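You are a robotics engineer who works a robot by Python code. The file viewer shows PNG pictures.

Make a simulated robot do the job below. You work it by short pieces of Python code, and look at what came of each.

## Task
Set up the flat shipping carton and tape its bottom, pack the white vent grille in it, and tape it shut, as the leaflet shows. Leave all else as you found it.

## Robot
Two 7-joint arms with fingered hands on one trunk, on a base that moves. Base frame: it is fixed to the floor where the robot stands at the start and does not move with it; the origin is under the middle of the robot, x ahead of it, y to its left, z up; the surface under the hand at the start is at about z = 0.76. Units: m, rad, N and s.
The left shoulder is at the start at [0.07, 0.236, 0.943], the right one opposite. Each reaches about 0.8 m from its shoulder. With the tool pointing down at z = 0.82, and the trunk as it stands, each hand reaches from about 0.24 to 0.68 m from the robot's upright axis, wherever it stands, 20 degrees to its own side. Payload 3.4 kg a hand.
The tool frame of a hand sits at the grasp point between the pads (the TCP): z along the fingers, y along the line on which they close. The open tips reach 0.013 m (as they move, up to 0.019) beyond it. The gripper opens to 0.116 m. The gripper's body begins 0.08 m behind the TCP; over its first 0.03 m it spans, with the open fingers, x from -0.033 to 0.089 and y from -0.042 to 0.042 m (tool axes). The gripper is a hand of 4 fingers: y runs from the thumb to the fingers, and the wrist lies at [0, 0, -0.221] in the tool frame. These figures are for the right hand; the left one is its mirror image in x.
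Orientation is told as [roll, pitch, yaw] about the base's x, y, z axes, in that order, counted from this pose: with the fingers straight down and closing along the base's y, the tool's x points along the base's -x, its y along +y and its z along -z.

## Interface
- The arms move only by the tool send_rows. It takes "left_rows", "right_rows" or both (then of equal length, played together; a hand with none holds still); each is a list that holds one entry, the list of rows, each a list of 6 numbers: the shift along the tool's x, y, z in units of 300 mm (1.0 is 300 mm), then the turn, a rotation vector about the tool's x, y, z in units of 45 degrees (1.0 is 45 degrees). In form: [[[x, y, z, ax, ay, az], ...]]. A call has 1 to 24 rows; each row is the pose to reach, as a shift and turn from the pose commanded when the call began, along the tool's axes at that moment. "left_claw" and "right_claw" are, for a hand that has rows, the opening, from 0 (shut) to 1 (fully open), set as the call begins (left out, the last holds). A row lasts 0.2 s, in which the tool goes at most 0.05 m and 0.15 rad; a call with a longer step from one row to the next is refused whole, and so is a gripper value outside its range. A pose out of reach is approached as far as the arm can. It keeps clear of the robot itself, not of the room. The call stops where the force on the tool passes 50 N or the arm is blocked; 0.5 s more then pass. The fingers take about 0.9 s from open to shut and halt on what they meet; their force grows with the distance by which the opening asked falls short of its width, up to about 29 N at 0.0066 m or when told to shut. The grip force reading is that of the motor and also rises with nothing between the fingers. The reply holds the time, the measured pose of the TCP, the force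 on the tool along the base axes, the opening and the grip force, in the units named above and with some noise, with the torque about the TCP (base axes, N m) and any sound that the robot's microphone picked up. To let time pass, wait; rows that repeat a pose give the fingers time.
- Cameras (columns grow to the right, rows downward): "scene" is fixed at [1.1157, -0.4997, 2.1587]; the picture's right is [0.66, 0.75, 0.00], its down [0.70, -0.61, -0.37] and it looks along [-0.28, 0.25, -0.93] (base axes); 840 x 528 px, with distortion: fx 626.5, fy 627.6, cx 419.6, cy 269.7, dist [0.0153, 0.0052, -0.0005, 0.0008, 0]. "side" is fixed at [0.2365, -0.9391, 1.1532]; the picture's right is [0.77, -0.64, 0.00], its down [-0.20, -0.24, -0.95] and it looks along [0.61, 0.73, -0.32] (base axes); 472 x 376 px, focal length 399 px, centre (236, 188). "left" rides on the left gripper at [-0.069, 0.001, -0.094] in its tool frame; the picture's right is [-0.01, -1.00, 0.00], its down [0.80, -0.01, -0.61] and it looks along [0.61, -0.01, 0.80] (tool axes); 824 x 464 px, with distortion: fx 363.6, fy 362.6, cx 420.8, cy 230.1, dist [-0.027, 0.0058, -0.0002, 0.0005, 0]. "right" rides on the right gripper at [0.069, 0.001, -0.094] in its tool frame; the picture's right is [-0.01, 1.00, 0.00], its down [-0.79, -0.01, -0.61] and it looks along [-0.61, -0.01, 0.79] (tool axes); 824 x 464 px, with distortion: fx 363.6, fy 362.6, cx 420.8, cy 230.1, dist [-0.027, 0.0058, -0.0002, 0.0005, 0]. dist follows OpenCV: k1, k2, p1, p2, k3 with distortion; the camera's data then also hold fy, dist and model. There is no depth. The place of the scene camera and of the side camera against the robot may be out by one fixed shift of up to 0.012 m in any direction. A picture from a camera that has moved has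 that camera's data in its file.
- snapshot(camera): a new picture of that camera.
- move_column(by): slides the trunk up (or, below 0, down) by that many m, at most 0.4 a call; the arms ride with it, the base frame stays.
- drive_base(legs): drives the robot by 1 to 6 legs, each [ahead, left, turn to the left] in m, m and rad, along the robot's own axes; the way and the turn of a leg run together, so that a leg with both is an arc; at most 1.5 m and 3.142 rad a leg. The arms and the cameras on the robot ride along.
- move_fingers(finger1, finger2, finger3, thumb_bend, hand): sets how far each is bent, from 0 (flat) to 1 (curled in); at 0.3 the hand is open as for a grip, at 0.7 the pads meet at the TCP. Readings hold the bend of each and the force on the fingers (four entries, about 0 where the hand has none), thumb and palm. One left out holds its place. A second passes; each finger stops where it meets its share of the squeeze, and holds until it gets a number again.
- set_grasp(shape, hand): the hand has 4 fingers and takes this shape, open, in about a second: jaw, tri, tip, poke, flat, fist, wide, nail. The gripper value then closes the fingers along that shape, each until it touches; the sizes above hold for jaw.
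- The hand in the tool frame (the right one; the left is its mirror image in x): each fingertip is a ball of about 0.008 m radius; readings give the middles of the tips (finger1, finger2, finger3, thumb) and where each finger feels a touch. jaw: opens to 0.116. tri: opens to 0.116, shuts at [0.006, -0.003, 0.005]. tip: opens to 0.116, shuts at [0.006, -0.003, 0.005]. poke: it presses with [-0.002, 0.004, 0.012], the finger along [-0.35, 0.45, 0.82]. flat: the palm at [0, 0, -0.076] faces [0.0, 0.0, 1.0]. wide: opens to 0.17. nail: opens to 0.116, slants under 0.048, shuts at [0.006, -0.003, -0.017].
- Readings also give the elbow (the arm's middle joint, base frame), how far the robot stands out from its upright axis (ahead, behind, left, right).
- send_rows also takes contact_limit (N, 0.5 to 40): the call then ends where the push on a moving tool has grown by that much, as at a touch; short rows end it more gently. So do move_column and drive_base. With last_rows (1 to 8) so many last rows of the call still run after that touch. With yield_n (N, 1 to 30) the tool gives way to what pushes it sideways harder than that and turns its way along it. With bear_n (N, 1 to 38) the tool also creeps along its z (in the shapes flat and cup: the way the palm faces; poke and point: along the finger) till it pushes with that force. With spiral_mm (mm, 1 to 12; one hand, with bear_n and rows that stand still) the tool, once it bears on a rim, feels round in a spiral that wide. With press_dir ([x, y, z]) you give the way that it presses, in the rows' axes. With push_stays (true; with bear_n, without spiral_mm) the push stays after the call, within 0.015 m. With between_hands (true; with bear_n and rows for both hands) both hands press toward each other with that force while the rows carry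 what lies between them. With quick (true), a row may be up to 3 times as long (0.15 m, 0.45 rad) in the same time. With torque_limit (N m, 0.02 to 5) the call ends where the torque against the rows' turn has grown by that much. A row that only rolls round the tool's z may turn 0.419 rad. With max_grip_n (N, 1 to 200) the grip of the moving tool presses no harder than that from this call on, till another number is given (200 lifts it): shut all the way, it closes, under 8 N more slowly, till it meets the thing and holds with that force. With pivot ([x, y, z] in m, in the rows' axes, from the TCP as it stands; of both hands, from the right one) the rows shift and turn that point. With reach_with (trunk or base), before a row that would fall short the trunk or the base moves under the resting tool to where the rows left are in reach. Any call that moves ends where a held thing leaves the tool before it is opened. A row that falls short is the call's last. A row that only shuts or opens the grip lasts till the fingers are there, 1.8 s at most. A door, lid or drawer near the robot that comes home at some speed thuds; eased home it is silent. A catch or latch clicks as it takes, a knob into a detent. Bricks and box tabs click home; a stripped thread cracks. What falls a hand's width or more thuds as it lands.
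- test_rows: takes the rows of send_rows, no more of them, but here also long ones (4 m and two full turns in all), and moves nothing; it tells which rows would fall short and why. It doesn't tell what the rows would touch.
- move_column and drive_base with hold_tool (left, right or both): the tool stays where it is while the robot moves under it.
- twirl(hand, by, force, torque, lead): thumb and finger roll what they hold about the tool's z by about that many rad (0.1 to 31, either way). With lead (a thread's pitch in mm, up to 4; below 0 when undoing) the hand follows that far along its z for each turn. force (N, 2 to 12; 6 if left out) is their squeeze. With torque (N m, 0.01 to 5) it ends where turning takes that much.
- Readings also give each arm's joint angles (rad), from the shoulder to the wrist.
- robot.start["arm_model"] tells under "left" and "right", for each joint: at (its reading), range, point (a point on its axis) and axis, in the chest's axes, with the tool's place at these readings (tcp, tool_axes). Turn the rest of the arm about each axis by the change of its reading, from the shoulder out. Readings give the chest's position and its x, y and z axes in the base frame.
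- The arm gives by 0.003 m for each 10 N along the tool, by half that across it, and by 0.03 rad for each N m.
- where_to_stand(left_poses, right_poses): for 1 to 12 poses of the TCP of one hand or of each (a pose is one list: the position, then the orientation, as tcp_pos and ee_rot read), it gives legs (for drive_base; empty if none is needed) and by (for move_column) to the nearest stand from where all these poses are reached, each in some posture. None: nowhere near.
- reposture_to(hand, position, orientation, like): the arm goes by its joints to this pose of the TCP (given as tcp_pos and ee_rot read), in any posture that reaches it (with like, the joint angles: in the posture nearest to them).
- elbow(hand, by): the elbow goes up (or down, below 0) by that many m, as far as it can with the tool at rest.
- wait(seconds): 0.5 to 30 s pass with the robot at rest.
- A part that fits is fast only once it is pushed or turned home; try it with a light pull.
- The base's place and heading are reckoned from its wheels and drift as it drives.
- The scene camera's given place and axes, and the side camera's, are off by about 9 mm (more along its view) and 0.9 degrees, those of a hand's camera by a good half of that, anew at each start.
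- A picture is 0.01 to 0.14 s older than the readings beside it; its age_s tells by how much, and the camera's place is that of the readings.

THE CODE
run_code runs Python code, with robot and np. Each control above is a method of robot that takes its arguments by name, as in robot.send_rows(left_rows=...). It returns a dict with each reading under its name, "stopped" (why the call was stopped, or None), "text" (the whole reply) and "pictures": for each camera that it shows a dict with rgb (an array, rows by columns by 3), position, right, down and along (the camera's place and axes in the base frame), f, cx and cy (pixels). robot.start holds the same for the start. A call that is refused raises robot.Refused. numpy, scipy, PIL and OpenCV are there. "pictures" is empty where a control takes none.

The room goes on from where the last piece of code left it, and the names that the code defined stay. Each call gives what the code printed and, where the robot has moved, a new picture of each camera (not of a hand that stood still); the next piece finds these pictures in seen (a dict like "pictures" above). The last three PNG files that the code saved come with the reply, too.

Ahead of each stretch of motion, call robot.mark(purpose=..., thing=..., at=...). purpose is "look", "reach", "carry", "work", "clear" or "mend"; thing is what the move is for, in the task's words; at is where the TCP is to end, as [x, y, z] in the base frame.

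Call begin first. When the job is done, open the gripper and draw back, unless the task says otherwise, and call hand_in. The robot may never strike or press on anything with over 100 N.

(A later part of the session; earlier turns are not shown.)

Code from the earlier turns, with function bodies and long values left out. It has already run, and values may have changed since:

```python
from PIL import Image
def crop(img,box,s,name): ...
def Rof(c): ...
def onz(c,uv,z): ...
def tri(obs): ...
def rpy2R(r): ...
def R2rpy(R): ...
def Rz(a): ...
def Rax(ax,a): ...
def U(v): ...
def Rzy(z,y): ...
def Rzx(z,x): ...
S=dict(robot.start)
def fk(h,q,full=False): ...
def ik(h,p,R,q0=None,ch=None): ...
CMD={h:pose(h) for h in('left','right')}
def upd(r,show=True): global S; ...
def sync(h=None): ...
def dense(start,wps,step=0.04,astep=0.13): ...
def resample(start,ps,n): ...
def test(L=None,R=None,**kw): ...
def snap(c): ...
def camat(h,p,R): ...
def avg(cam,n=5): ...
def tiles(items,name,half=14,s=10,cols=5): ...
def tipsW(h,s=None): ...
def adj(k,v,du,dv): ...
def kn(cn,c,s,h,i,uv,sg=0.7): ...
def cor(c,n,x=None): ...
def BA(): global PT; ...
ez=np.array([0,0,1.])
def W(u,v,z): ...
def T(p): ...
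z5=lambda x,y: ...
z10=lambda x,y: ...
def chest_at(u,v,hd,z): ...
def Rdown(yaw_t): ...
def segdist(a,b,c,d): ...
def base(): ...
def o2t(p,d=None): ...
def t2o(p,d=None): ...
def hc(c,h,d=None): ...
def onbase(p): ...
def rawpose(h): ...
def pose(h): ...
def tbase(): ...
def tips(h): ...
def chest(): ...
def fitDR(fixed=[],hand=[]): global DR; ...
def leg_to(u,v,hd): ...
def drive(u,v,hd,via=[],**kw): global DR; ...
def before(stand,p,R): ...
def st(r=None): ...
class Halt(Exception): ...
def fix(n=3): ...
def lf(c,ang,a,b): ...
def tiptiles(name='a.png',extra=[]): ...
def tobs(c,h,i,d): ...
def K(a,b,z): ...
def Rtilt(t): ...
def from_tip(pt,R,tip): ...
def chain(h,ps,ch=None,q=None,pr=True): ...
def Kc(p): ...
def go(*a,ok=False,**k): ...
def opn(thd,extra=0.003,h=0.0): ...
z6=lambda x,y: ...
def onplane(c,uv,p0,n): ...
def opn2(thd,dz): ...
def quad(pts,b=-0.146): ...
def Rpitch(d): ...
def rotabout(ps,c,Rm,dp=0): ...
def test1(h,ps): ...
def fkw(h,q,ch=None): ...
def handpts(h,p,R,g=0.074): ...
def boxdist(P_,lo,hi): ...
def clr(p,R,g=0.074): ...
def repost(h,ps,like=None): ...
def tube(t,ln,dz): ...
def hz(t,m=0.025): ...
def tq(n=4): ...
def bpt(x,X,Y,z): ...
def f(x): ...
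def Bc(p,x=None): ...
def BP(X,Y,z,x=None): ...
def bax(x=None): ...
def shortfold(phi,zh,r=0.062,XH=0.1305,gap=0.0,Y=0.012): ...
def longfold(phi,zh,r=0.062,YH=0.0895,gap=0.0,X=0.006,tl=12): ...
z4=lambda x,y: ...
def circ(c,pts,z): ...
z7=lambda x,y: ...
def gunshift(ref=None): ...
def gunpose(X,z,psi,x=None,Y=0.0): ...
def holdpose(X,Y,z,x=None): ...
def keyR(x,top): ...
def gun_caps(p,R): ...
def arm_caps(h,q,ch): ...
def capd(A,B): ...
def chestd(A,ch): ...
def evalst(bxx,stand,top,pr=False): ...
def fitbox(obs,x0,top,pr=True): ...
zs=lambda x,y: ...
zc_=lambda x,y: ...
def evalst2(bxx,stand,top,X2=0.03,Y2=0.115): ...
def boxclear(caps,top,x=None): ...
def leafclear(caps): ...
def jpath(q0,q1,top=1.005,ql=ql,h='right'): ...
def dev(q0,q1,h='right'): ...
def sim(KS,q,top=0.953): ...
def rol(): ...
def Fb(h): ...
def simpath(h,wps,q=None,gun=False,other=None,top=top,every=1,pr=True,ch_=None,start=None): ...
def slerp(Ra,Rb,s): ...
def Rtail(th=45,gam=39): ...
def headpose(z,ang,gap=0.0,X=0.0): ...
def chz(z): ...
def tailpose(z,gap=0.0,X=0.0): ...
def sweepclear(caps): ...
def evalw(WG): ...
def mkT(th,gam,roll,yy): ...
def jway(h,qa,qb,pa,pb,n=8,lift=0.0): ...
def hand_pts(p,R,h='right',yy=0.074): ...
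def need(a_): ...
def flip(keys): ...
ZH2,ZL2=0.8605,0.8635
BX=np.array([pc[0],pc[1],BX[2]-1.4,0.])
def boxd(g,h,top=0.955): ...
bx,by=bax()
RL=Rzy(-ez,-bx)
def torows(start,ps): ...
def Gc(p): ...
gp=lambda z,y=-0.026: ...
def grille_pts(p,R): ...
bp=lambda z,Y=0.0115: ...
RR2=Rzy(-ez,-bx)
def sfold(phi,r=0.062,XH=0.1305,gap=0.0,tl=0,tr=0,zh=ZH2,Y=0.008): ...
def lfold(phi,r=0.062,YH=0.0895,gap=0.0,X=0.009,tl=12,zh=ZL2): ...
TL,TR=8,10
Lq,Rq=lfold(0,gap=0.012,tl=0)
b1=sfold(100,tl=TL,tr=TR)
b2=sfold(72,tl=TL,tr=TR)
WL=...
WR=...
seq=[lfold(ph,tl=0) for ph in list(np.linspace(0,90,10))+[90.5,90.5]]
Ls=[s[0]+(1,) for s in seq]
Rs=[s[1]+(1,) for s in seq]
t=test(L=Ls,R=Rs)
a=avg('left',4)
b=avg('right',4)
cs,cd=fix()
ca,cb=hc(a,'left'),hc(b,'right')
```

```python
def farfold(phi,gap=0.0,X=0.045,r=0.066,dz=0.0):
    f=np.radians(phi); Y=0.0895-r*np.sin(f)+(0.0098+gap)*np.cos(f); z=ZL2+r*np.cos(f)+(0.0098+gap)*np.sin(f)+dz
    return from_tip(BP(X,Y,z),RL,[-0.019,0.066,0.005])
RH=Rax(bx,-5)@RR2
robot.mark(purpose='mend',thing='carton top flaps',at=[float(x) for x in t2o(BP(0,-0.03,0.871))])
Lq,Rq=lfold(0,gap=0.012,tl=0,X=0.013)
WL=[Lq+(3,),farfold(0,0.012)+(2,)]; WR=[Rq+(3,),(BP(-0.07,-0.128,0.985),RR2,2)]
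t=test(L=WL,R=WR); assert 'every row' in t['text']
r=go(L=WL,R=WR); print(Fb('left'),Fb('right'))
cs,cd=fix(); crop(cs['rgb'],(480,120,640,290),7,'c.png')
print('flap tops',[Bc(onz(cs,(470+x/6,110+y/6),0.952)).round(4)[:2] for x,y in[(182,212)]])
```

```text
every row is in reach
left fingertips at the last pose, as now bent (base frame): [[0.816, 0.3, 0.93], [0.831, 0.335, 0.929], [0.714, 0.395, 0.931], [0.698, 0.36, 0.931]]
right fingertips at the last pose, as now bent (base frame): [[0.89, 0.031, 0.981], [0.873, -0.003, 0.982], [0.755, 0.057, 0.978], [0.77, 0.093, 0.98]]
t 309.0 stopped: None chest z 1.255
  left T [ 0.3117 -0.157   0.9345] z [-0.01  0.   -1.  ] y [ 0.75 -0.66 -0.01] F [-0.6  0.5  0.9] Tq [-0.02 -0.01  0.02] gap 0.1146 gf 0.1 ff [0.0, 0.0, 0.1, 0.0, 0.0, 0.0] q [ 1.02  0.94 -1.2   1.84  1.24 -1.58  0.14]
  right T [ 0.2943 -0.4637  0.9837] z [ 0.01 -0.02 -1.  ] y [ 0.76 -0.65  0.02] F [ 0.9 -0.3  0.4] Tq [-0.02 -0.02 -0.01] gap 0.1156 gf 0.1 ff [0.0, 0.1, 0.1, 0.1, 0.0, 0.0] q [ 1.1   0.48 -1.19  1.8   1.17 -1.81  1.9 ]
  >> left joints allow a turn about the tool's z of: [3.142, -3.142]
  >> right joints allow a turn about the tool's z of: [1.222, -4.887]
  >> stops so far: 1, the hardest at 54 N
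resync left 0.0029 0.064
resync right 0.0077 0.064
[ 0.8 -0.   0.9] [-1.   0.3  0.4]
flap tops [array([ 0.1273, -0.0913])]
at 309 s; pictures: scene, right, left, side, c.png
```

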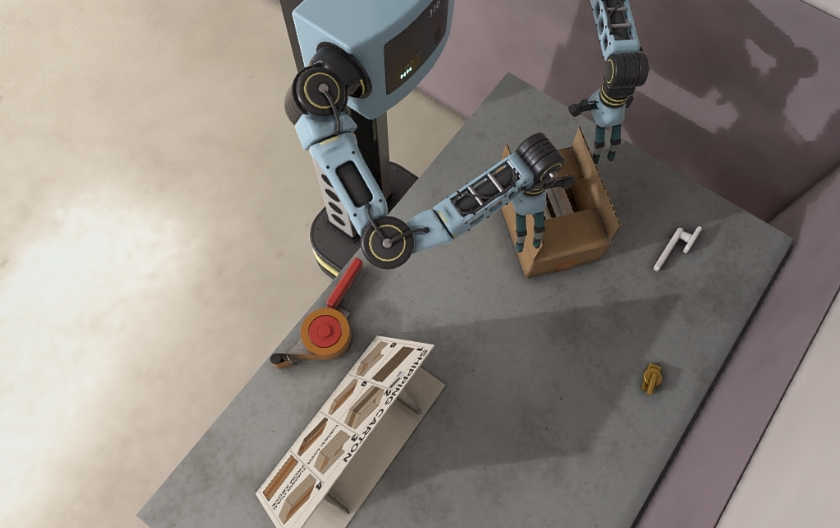

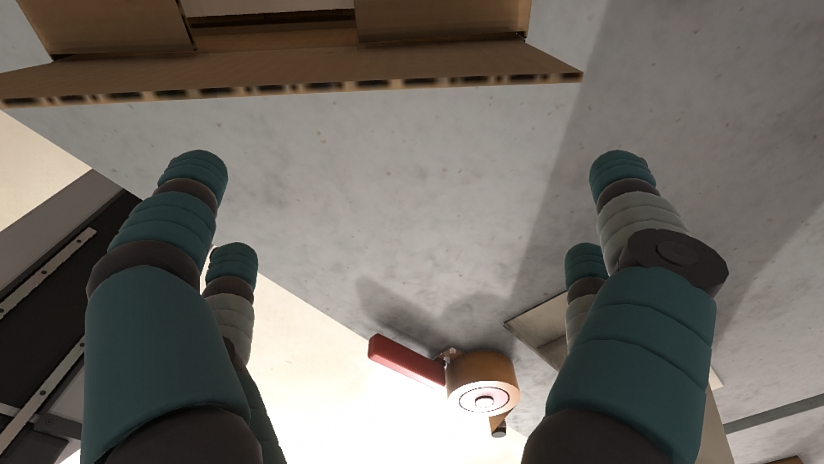

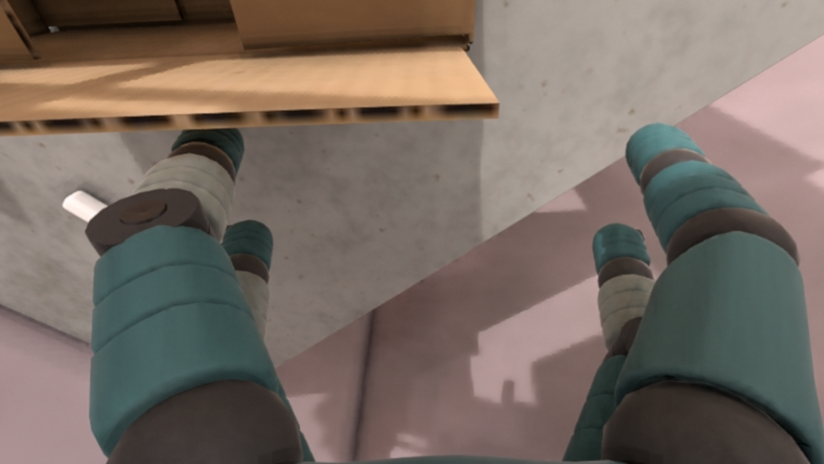

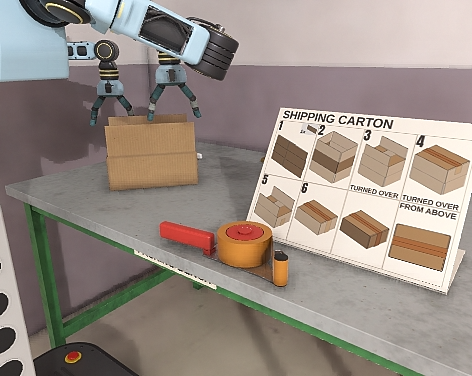

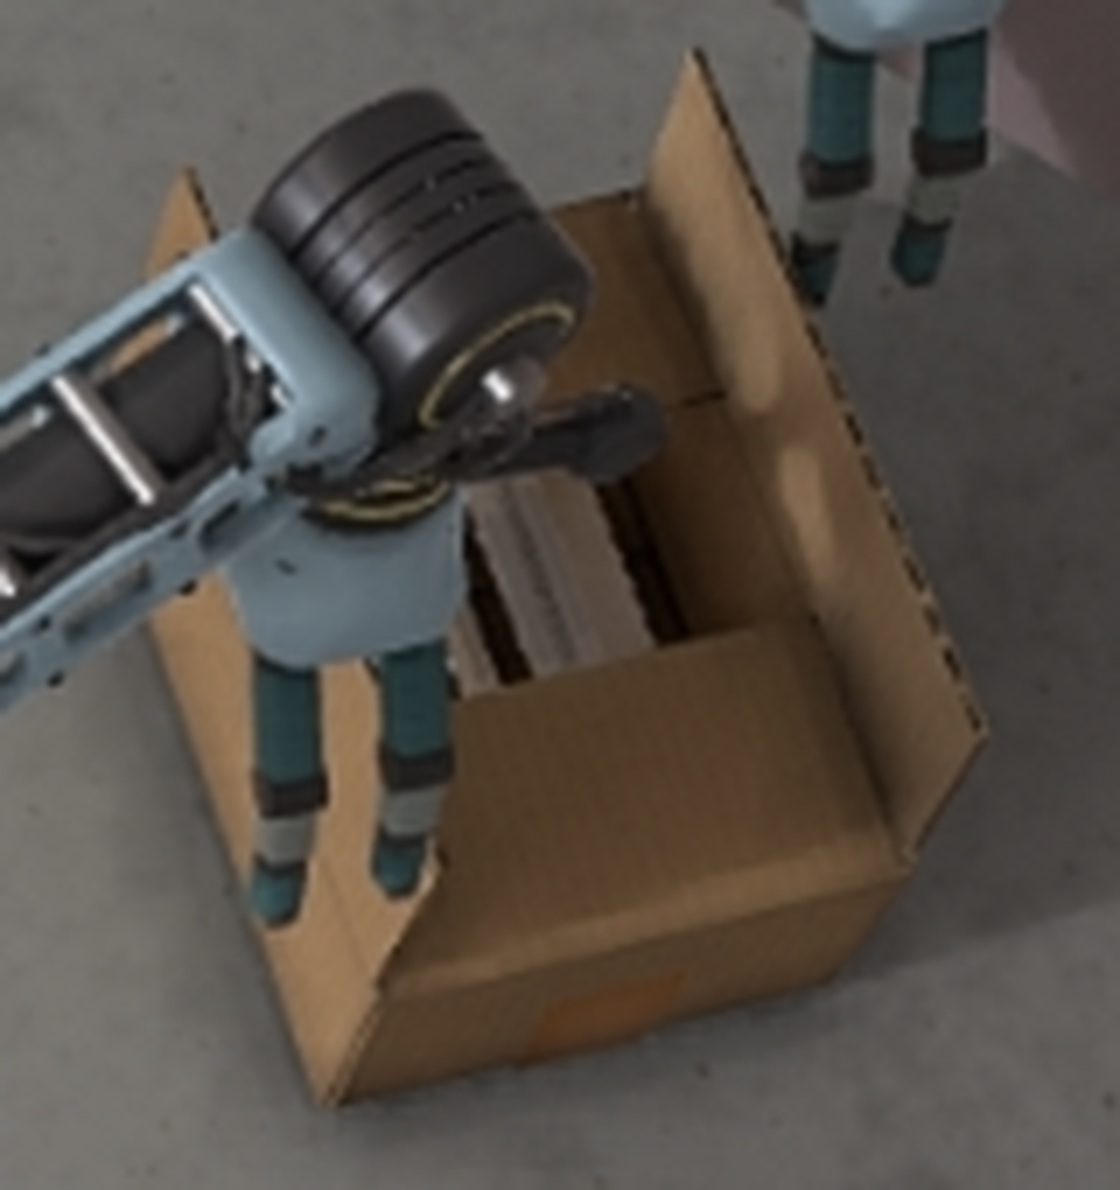

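```python
px=lambda x,y:(480+x/7,120+y/7)
for nm,uv,z in[('bot nr',(328,1105),0.762),('bot fr',(828,978),0.762),('hinge nr',(380,985),0.862),('hinge fr',(912,865),0.862),('hinge fl',(642,192),0.862),('top nl',(188,168),0.952),('top fl',(695,48),0.952),('top fr',(985,728),0.952),('top nr',(438,862),0.952)]: print(nm,Bc(onz(cs,px(*uv),z)).round(4))
a=avg('left',3); b=avg('right',3); ca,cb=hc(a,'left'),hc(b,'right')
for nm,c,uv,z in[('R hinge nr',cb,(527,39),0.863),('R hinge nl',cb,(52,60),0.863),('R top nr',cb,(581,77),0.9525),('R top',cb,(5,103),0.9525),('L hinge fl',ca,(467,46),0.863),('L top fl',ca,(498,110),0.9525),('L top',ca,(5,128),0.9525)]: print(nm,Bc(onz(c,uv,z)).round(4))
```

```text
bot nr [-0.1305 -0.0857  0.762 ]
bot fr [-0.1339  0.0962  0.762 ]
hinge nr [-0.1268 -0.0849  0.862 ]
hinge fr [-0.1347  0.0952  0.862 ]
hinge fl [0.1255 0.1023 0.862 ]
top nl [ 0.1266 -0.0761  0.952 ]
top fl [0.1243 0.0972 0.952 ]
top fr [-0.1276  0.0934  0.952 ]
top nr [-0.1236 -0.0826  0.952 ]
R hinge nr [-0.1308 -0.0879  0.863 ]
R hinge nl [ 0.1302 -0.0803  0.863 ]
R top nr [-0.1255 -0.084   0.9525]
R top [ 0.073  -0.0786  0.9525]
L hinge fl [0.1257 0.0978 0.863 ]
L top fl [0.1223 0.0942 0.9525]
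L top [0.0123 0.0914 0.9525]
at 309 s; pictures: none, as the robot has not moved
```

```python
pc=T(BP(-0.002,0.007,0)); BX=np.array([pc[0],pc[1],BX[2]-1.25,0.]); bx,by=bax(); RL=Rzy(-ez,-bx); RR2=Rzy(-ez,-bx); print(BX)
RH=Rax(bx,-5)@RR2
hold=(BP(0,-0.030,0.869),RH)
WR=[(BP(-0.03,-0.075,0.988),slerp(RR2,RH,0.5),2),(BP(0,-0.028,0.965),RH,2),(BP(0,-0.030,0.895),RH,2),hold+(2,)]
WL=[farfold(0,0.008)+(8,)]
seq=[farfold(ph)+(1,) for ph in np.linspace(5,72,9)]
t=test(L=WL+seq,R=WR+[hold+(9,)]); assert 'every row' in t['text']
robot.mark(purpose='work',thing='hold the top short flaps down',at=[float(x) for x in t2o(hold[0])])
r=go(L=WL,R=WR); print(Fb('left'),Fb('right')); print([Bc(t).round(4) for t in tips('right')])
cs,cd=fix(); crop(cs['rgb'],(480,120,640,290),7,'c.png')
```

```text
[ 0.3237 -0.3227 51.2638  0.    ]
every row is in reach
left fingertips at the last pose, as now bent (base frame): [[0.786, 0.236, 0.894], [0.802, 0.271, 0.893], [0.683, 0.325, 0.894], [0.669, 0.291, 0.894]]
right fingertips at the last pose, as now bent (base frame): [[0.873, 0.151, 0.867], [0.857, 0.117, 0.864], [0.737, 0.172, 0.863], [0.753, 0.206, 0.867]]
t 311.1 stopped: None chest z 1.2529
  left T [ 0.3153 -0.1533  0.9354] z [-0.01 -0.   -1.  ] y [ 0.78 -0.63 -0.  ] F [0.7 0.2 0.6] Tq [ 0.02 -0.01 -0.01] gap 0.1146 gf 0.1 ff [0.1, 0.0, 0.0, 0.0, 0.0, 0.0] q [ 1.02  0.94 -1.19  1.82  1.25 -1.57  0.16]
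  right T [ 0.3045 -0.3462  0.8709] z [ 0.05  0.07 -1.  ] y [ 0.78 -0.62 -0.  ] F [-0.8  1.2  2.3] Tq [-0.03  0.03 -0.02] gap 0.1156 gf 0.1 ff [0.0, 1.3, 1.3, 0.0, 0.1, 0.1] q [ 0.98  0.14 -1.36  1.4   0.95 -1.49  1.86]
  >> right_touch: [-, [-0.0188, 0.0671, 0.0111], [-0.0182, -0.0655, 0.0116], -]
  >> left joints allow a turn about the tool's z of: [3.142, -3.142]
  >> right joints allow a turn about the tool's z of: [1.571, -4.887]
  >> stops so far: 1, the hardest at 54 N
[-0.4  0.6  0.6] [1.4 0.4 2.3]
[array([-0.0655, -0.0111,  0.8675]), array([-0.0659, -0.048 ,  0.8648]), array([ 0.0658, -0.0494,  0.8643]), array([ 0.0666, -0.0114,  0.8675])]
at 311 s; pictures: scene, right, left, side, c.png
```

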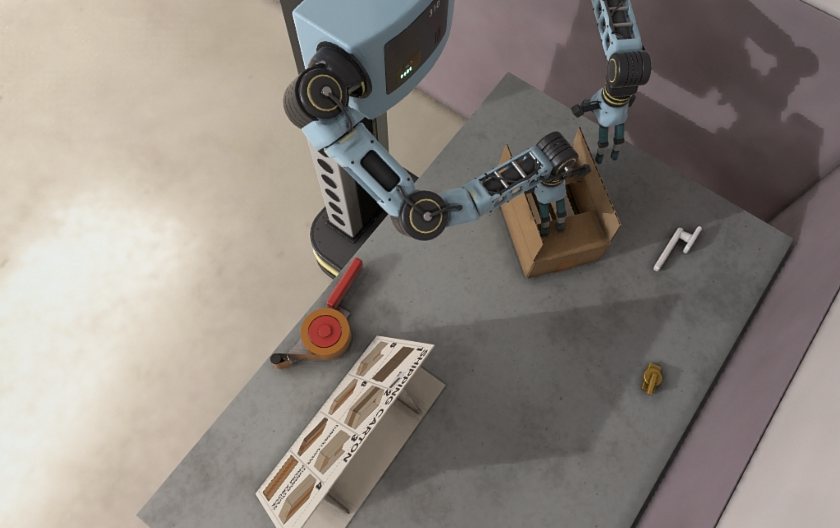

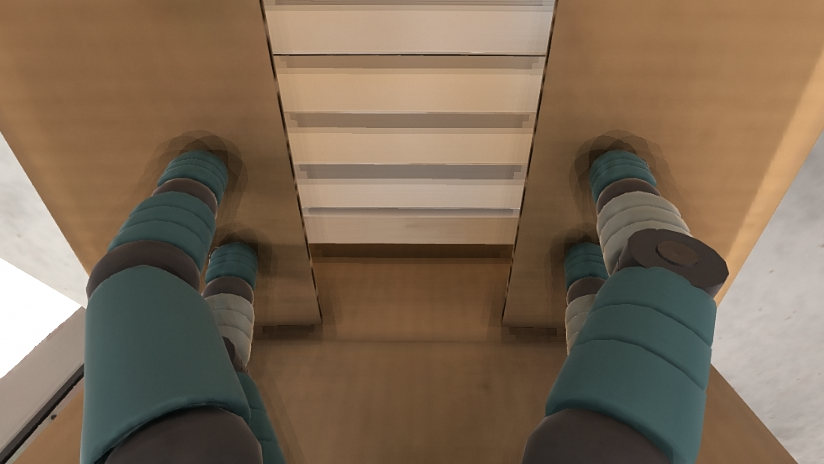

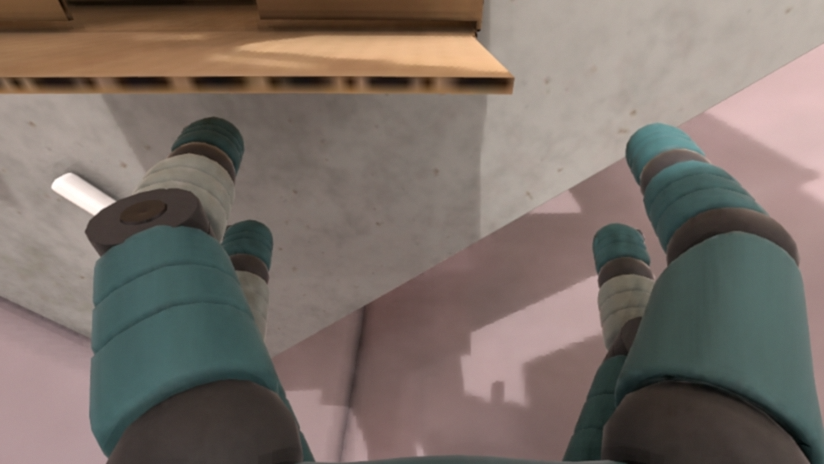

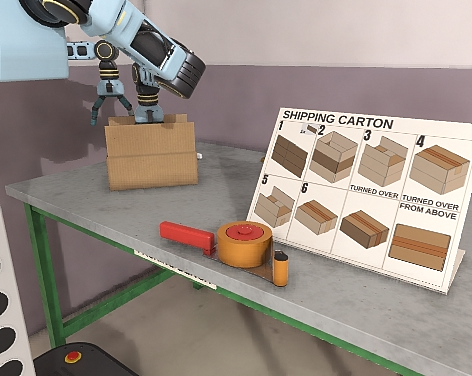

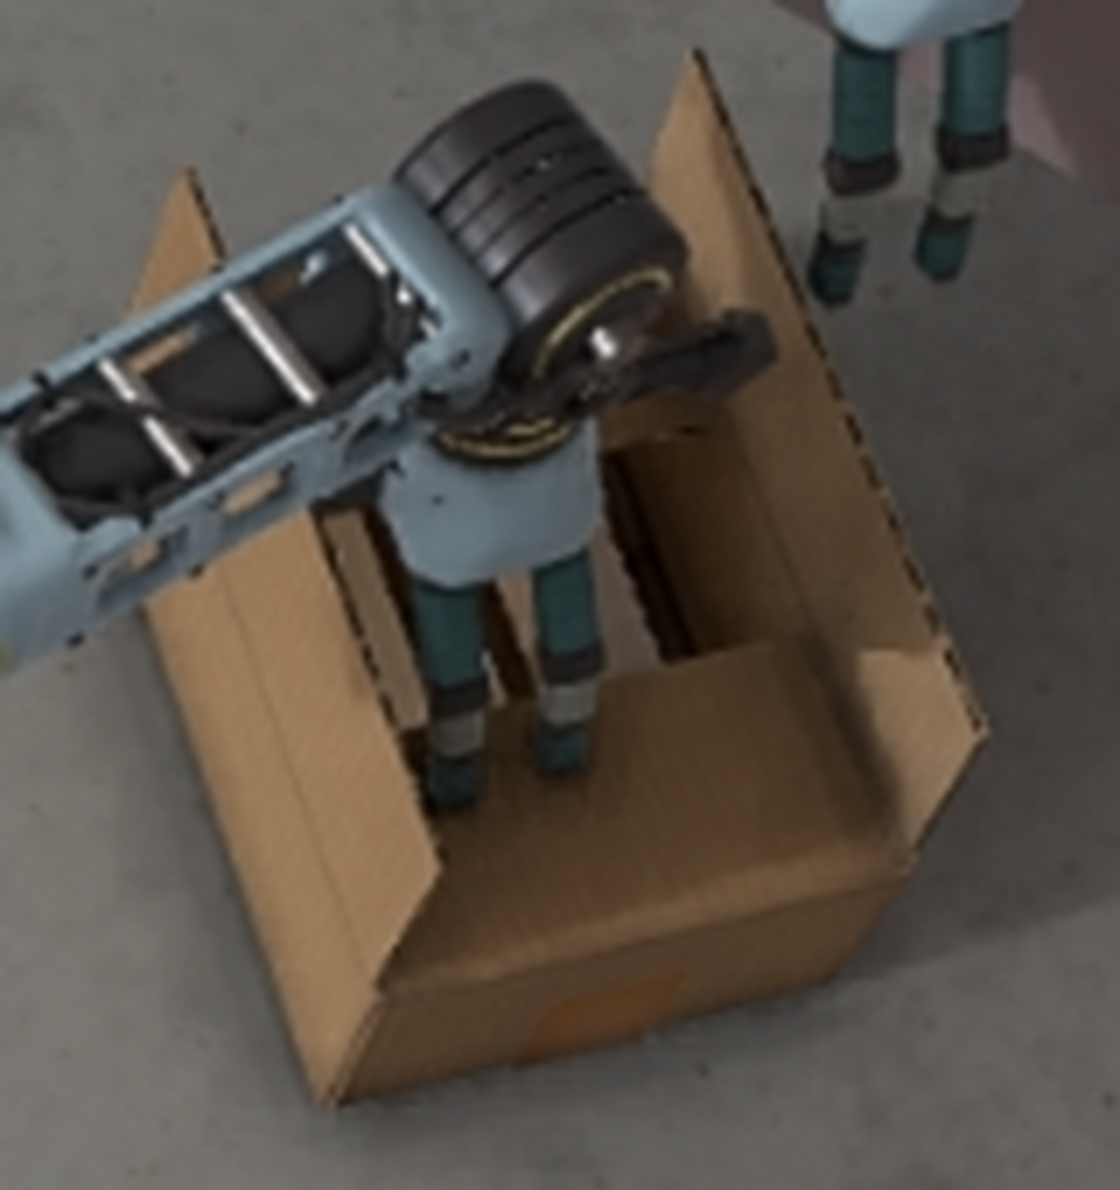

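```python
robot.mark(purpose='work',thing='fold the top far long flap',at=[float(x) for x in t2o(farfold(72)[0])])
r=go(L=seq,contact_limit=14); print(Fb('left'),Fb('right'))
cs,cd=fix(); crop(cs['rgb'],(480,120,640,290),7,'c.png'); Image.fromarray(snap('right')['rgb']).save('b.png')
```

```text
t 315.4 stopped: None chest z 1.2529
  left T [ 0.2663 -0.212   0.9005] z [-0.   -0.01 -1.  ] y [ 0.78 -0.62  0.  ] F [2.7 2.7 1.9] Tq [-0.12 -0.11  0.25] gap 0.1137 gf 0.1 ff [4.2, 0.0, 0.0, 0.1, 0.0, 0.0] q [ 0.92  0.86 -1.26  1.97  1.12 -1.55  0.38]
  right T [ 0.3042 -0.3465  0.8705] z [ 0.05  0.07 -1.  ] y [ 0.78 -0.62 -0.  ] F [-0.5 -0.1  1.3] Tq [-0.02  0.01 -0.04] gap 0.1153 gf 0.0 ff [0.0, 0.9, 0.7, 0.0, 0.0, 0.0] q [ 0.98  0.14 -1.36  1.4   0.95 -1.49  1.86]
  >> left_touch: [[-0.0238, 0.0685, 0.008], -, -, -]
  >> right_touch: [-, [-0.0192, 0.0661, 0.0122], [-0.0189, -0.0657, 0.0109], -]
  >> left joints allow a turn about the tool's z of: [3.491, -2.967]
  >> stops so far: 1, the hardest at 54 N
[-0.4  3.8  1.9] [ 0.4 -0.4  1.3]
at 315 s; pictures: scene, left, side, c.png, b.png
```

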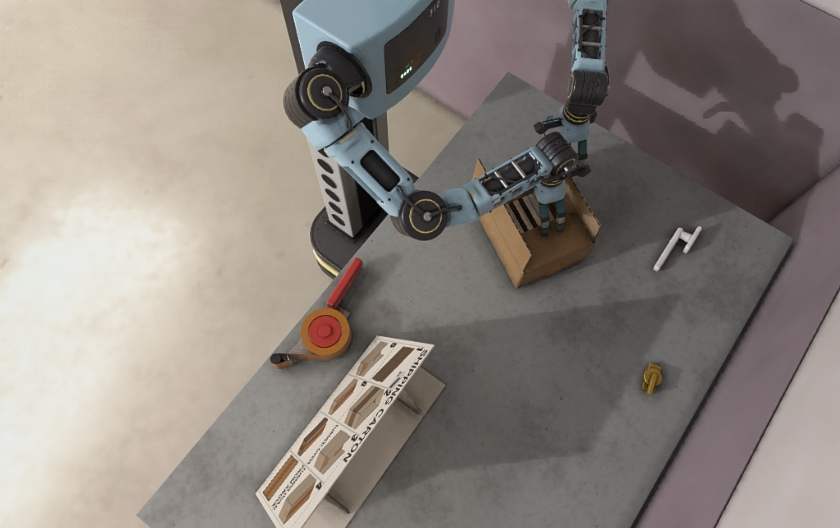

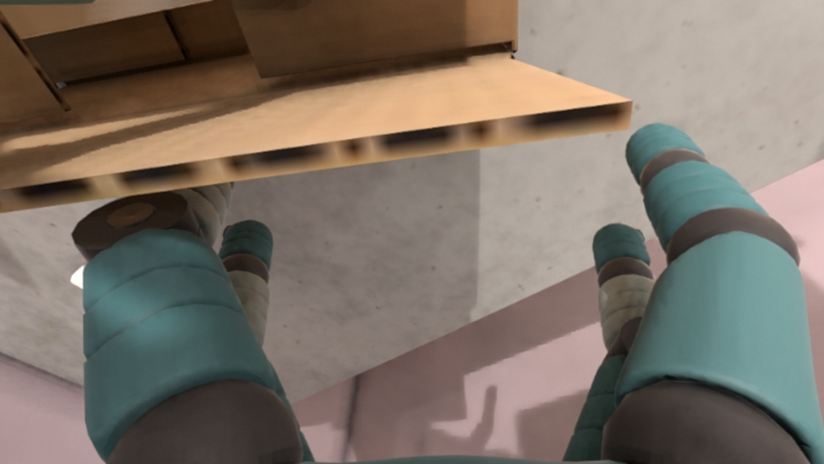

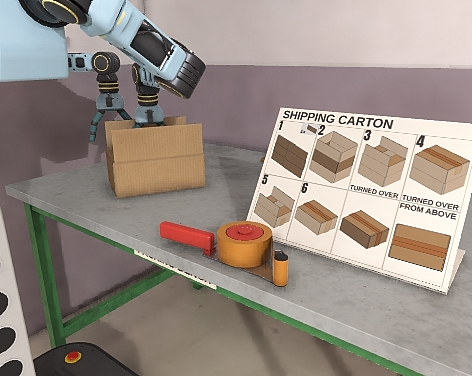

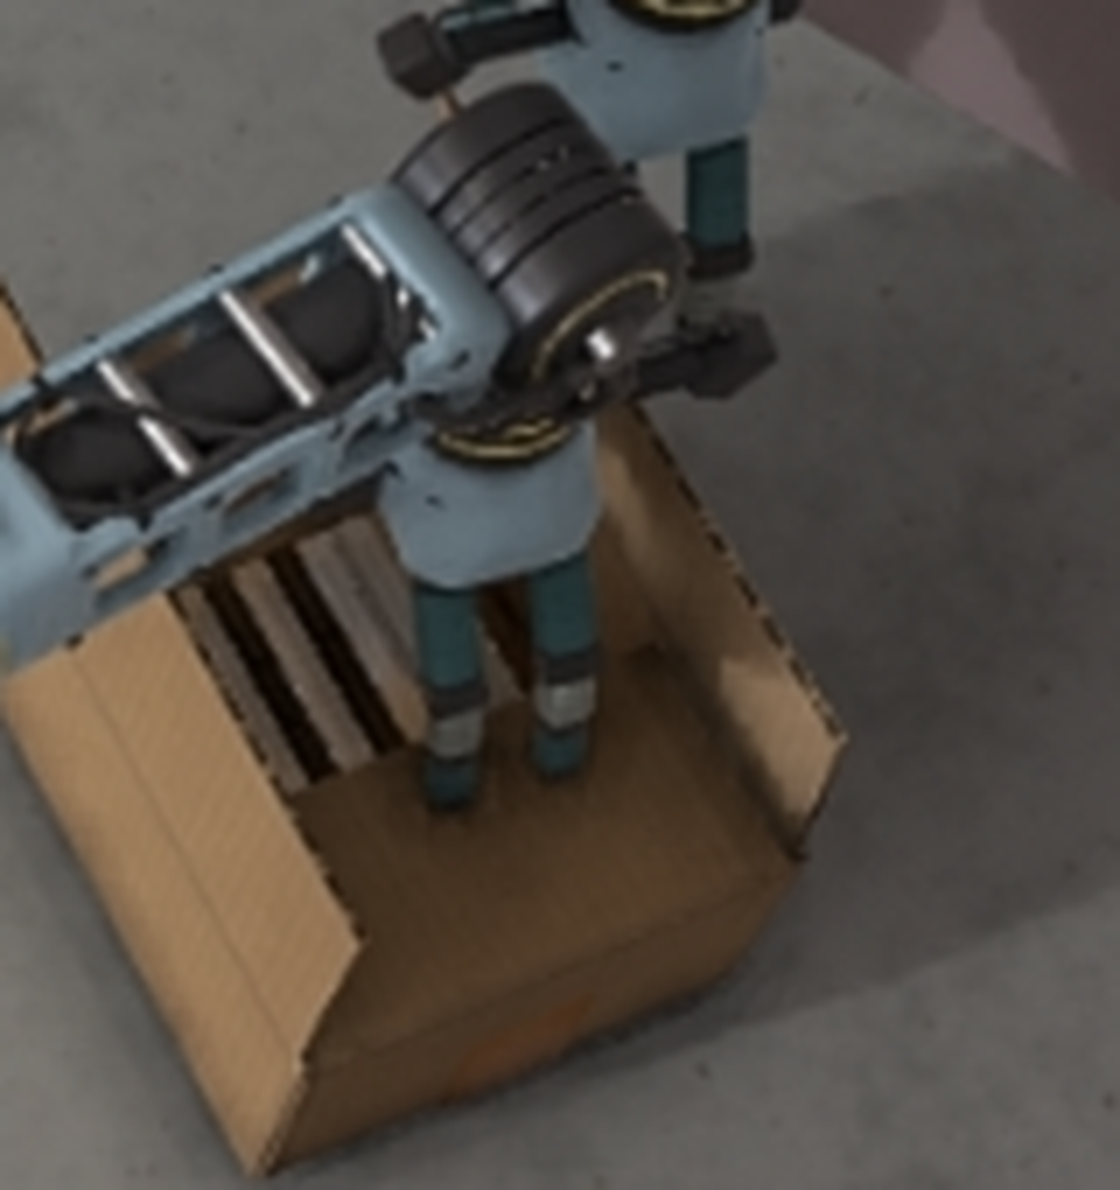

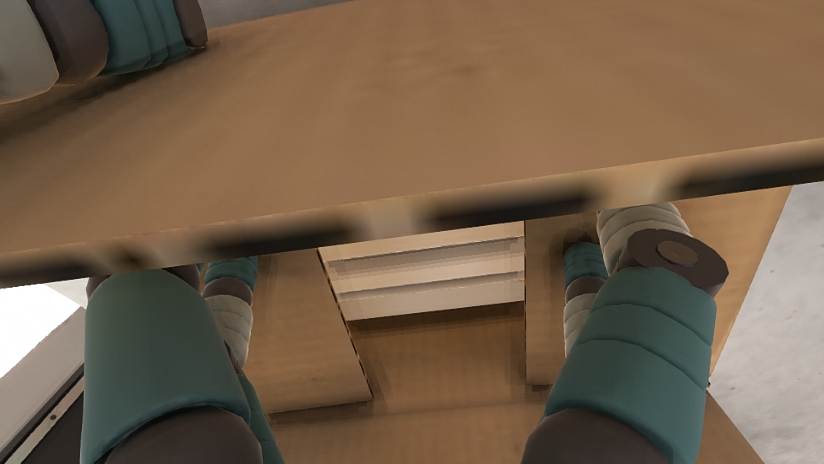

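```python
cs,cd=fix(4); crop(cs['rgb'],(460,130,630,300),6,'c.png'); crop(cd['rgb'],(80,90,220,210),7,'d.png')
a=avg('left',3); ca=hc(a,'left')
px=lambda x,y:(480+x/7,120+y/7)
for nm,uv,z in[('bot nr',(258,1178),0.762),('bot fr',(725,980),0.762),('hinge nr',(305,1065),0.862),('hinge fr',(803,862),0.862),('top fr',(845,738),0.95),('top nr',(360,942),0.952)]: print(nm,Bc(onz(cs,px(*uv),z)).round(4))
print('L hinge fl',Bc(onz(ca,(514,55),0.863)).round(4),'L top',Bc(onz(ca,(632,115),0.95)).round(4),Bc(onz(ca,(3,200),0.95)).round(4))
print([Bc(t).round(4) for t in tips('left')])
```

```text
bot nr [-0.1495 -0.1212  0.762 ]
bot fr [-0.1216  0.0574  0.762 ]
hinge nr [-0.1467 -0.121   0.862 ]
hinge fr [-0.1208  0.0573  0.862 ]
top fr [-0.1152  0.0475  0.95  ]
top nr [-0.1423 -0.118   0.952 ]
L hinge fl [0.1386 0.0115 0.863 ] L top [0.1341 0.0013 0.95  ] [0.044  0.0155 0.95  ]
[array([0.0497, 0.0315, 0.8958]), array([0.0495, 0.0702, 0.8951]), array([0.1806, 0.0691, 0.8947]), array([0.1782, 0.0315, 0.8956])]
at 315 s; pictures: c.png, d.png
```

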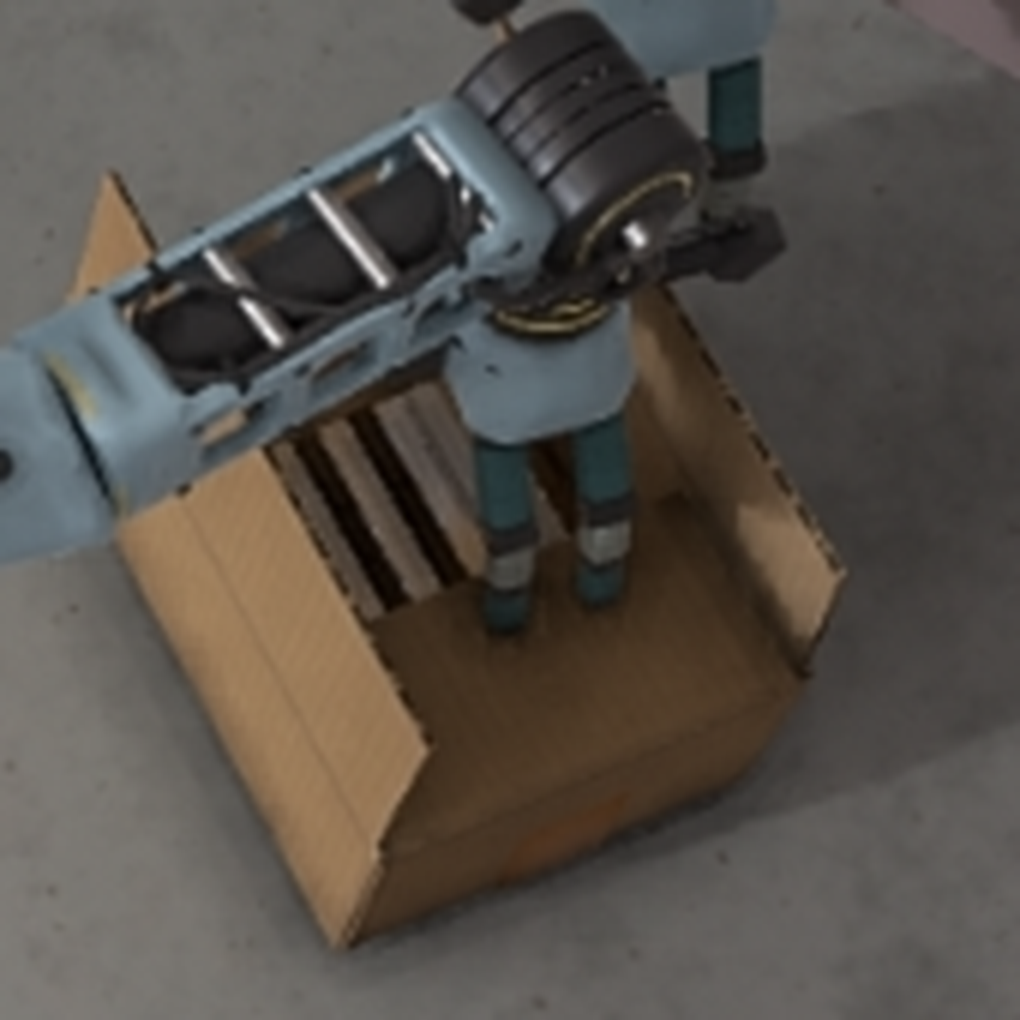

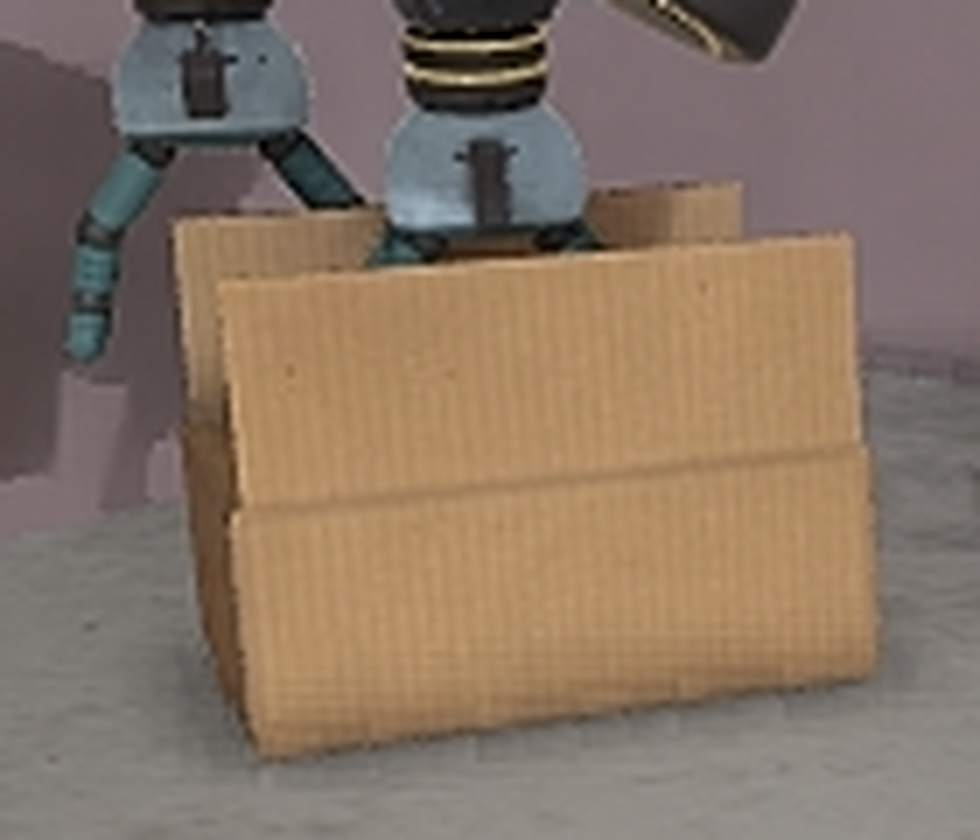

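```python
def pinch(z,X=0.103,Y=0.0,tilt=8):
    R=Rzy(-ez,-by); R=Rax(by,tilt if (Rax(by,tilt)@R)[:,2]@bx<0 else -tilt)@R
    return BP(X,Y,z),R
print(pinch(1)[1][:,2]@bx)
pl,Rl=CMD['left']; PU=pinch(0.995)
WL=[(pl+by*0.012+ez*0.02,Rl,1),(pl+by*0.02+ez*0.09+bx*0.01,slerp(Rl,PU[1],0.12),2),(BP(0.15,0.05,1.0),slerp(Rl,PU[1],0.7),8),PU+(4,)]
WR=[hold+(2,),(BP(0,-0.03,0.881),RH,1),(BP(0,-0.005,0.881),RH,1),(BP(0,0.056,0.881),RH,7),(BP(0,0.056,0.881),RH,1),(BP(0,0.0,0.886),RR2,3)]
t=test(L=WL,R=WR)
t=test(L=WL+[pinch(0.93)+(4,)],R=WR+[(BP(0,0,0.87),RR2,4)])
```

```text
-0.13917310096006544
every row is in reach
left fingertips at the last pose, as now bent (base frame): [[0.679, 0.182, 0.988], [0.713, 0.166, 0.993], [0.768, 0.285, 0.993], [0.734, 0.299, 0.988]]
right fingertips at the last pose, as now bent (base frame): [[0.885, 0.178, 0.882], [0.869, 0.143, 0.882], [0.749, 0.198, 0.883], [0.765, 0.233, 0.882]]
every row is in reach
left fingertips at the last pose, as now bent (base frame): [[0.679, 0.182, 0.923], [0.713, 0.166, 0.928], [0.767, 0.285, 0.928], [0.734, 0.299, 0.923]]
right fingertips at the last pose, as now bent (base frame): [[0.885, 0.178, 0.866], [0.869, 0.143, 0.866], [0.749, 0.198, 0.867], [0.765, 0.233, 0.866]]
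at 315 s; pictures: scene, side
```

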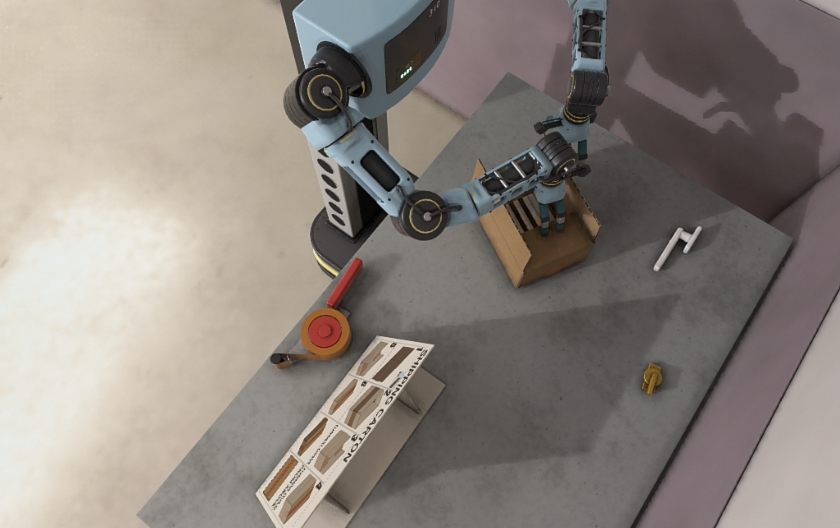

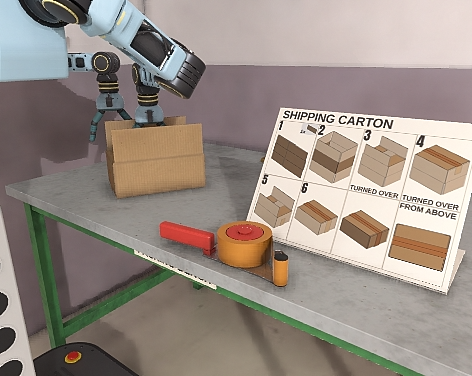

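```python
robot.mark(purpose='mend',thing='carton (push it back in place)',at=[float(x) for x in t2o(BP(0,0,0.886))])
r=go(L=WL,R=WR)
robot.mark(purpose='reach',thing='carton top long flaps',at=[float(x) for x in t2o(pinch(0.93)[0])])
r=upd(robot.set_grasp(shape='wide',hand='left')); assert not r['stopped']
cs,cd=fix(4); crop(cs['rgb'],(480,120,640,290),7,'c.png'); crop(cd['rgb'],(80,70,220,200),7,'d.png')
a=avg('left',3); b=avg('right',3); Image.fromarray(np.vstack([a['rgb'],b['rgb']])).resize((1236,1392),Image.LANCZOS).save('e.png')
print([Bc(t).round(4) for t in tips('left')],S['left_bend'],S['left_fingertips'])
```

```text
t 319.0 stopped: None chest z 1.2546
  left T [ 0.2433 -0.2564  0.9954] z [ 0.1  -0.09 -0.99] y [-0.63 -0.78  0.  ] F [-0.3  0.1 -0.1] Tq [ 0.02  0.01 -0.02] gap 0.1147 gf 0.0 ff [0.1, 0.1, 0.1, 0.0, 0.0, 0.0] q [ 1.13  0.89 -1.25  2.24  1.25 -1.6  -0.96]
  right T [ 0.3234 -0.3222  0.8861] z [ 0.01  0.   -1.  ] y [ 0.78 -0.62  0.  ] F [-0.  -0.1 -0.3] Tq [ 0.   -0.03 -0.02] gap 0.1154 gf 0.1 ff [0.0, 0.0, 0.0, 0.0, 0.0, 0.0] q [ 1.06 -0.05 -1.34  1.13  1.   -1.56  1.78]
  >> left joints allow a turn about the tool's z of: [2.094, -2.793]
  >> right joints allow a turn about the tool's z of: [1.396, -4.887]
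  >> stops so far: 1, the hardest at 54 N
t 319.9 stopped: None chest z 1.2546
  left T [ 0.2433 -0.2563  0.9954] z [ 0.1  -0.09 -0.99] y [-0.63 -0.78  0.  ] F [-0.4 -0.7 -0.7] Tq [-0.01  0.01  0.02] gap 0.1655 gf 0.0 ff [0.0, 0.0, 0.1, 0.0, 0.1, 0.0] q [ 1.13  0.89 -1.25  2.24  1.25 -1.6  -0.96]
  right T [ 0.3233 -0.3221  0.8863] z [ 0.  0. -1.] y [ 0.78 -0.62  0.  ] F [ 0.1 -0.   0.1] Tq [-0.02 -0.01  0.02] gap 0.1154 gf 0.1 ff [0.1, 0.1, 0.1, 0.1, 0.0, 0.0] q [ 1.06 -0.05 -1.34  1.13  1.   -1.56  1.78]
  >> stops so far: 1, the hardest at 54 N
[array([ 0.1251, -0.0933,  1.0059]), array([ 0.0876, -0.0928,  1.0111]), array([0.0866, 0.0929, 1.0097]), array([0.1231, 0.091 , 1.0028])] [0.0, 0.0, 0.0, 0.14] [[-0.0192, 0.0948, -0.0129], [0.0186, 0.0943, -0.0129], [0.0193, -0.0914, -0.0121], [-0.0178, -0.0895, -0.0103]]
at 320 s; pictures: scene, right, left, side, c.png, d.png, e.png
```

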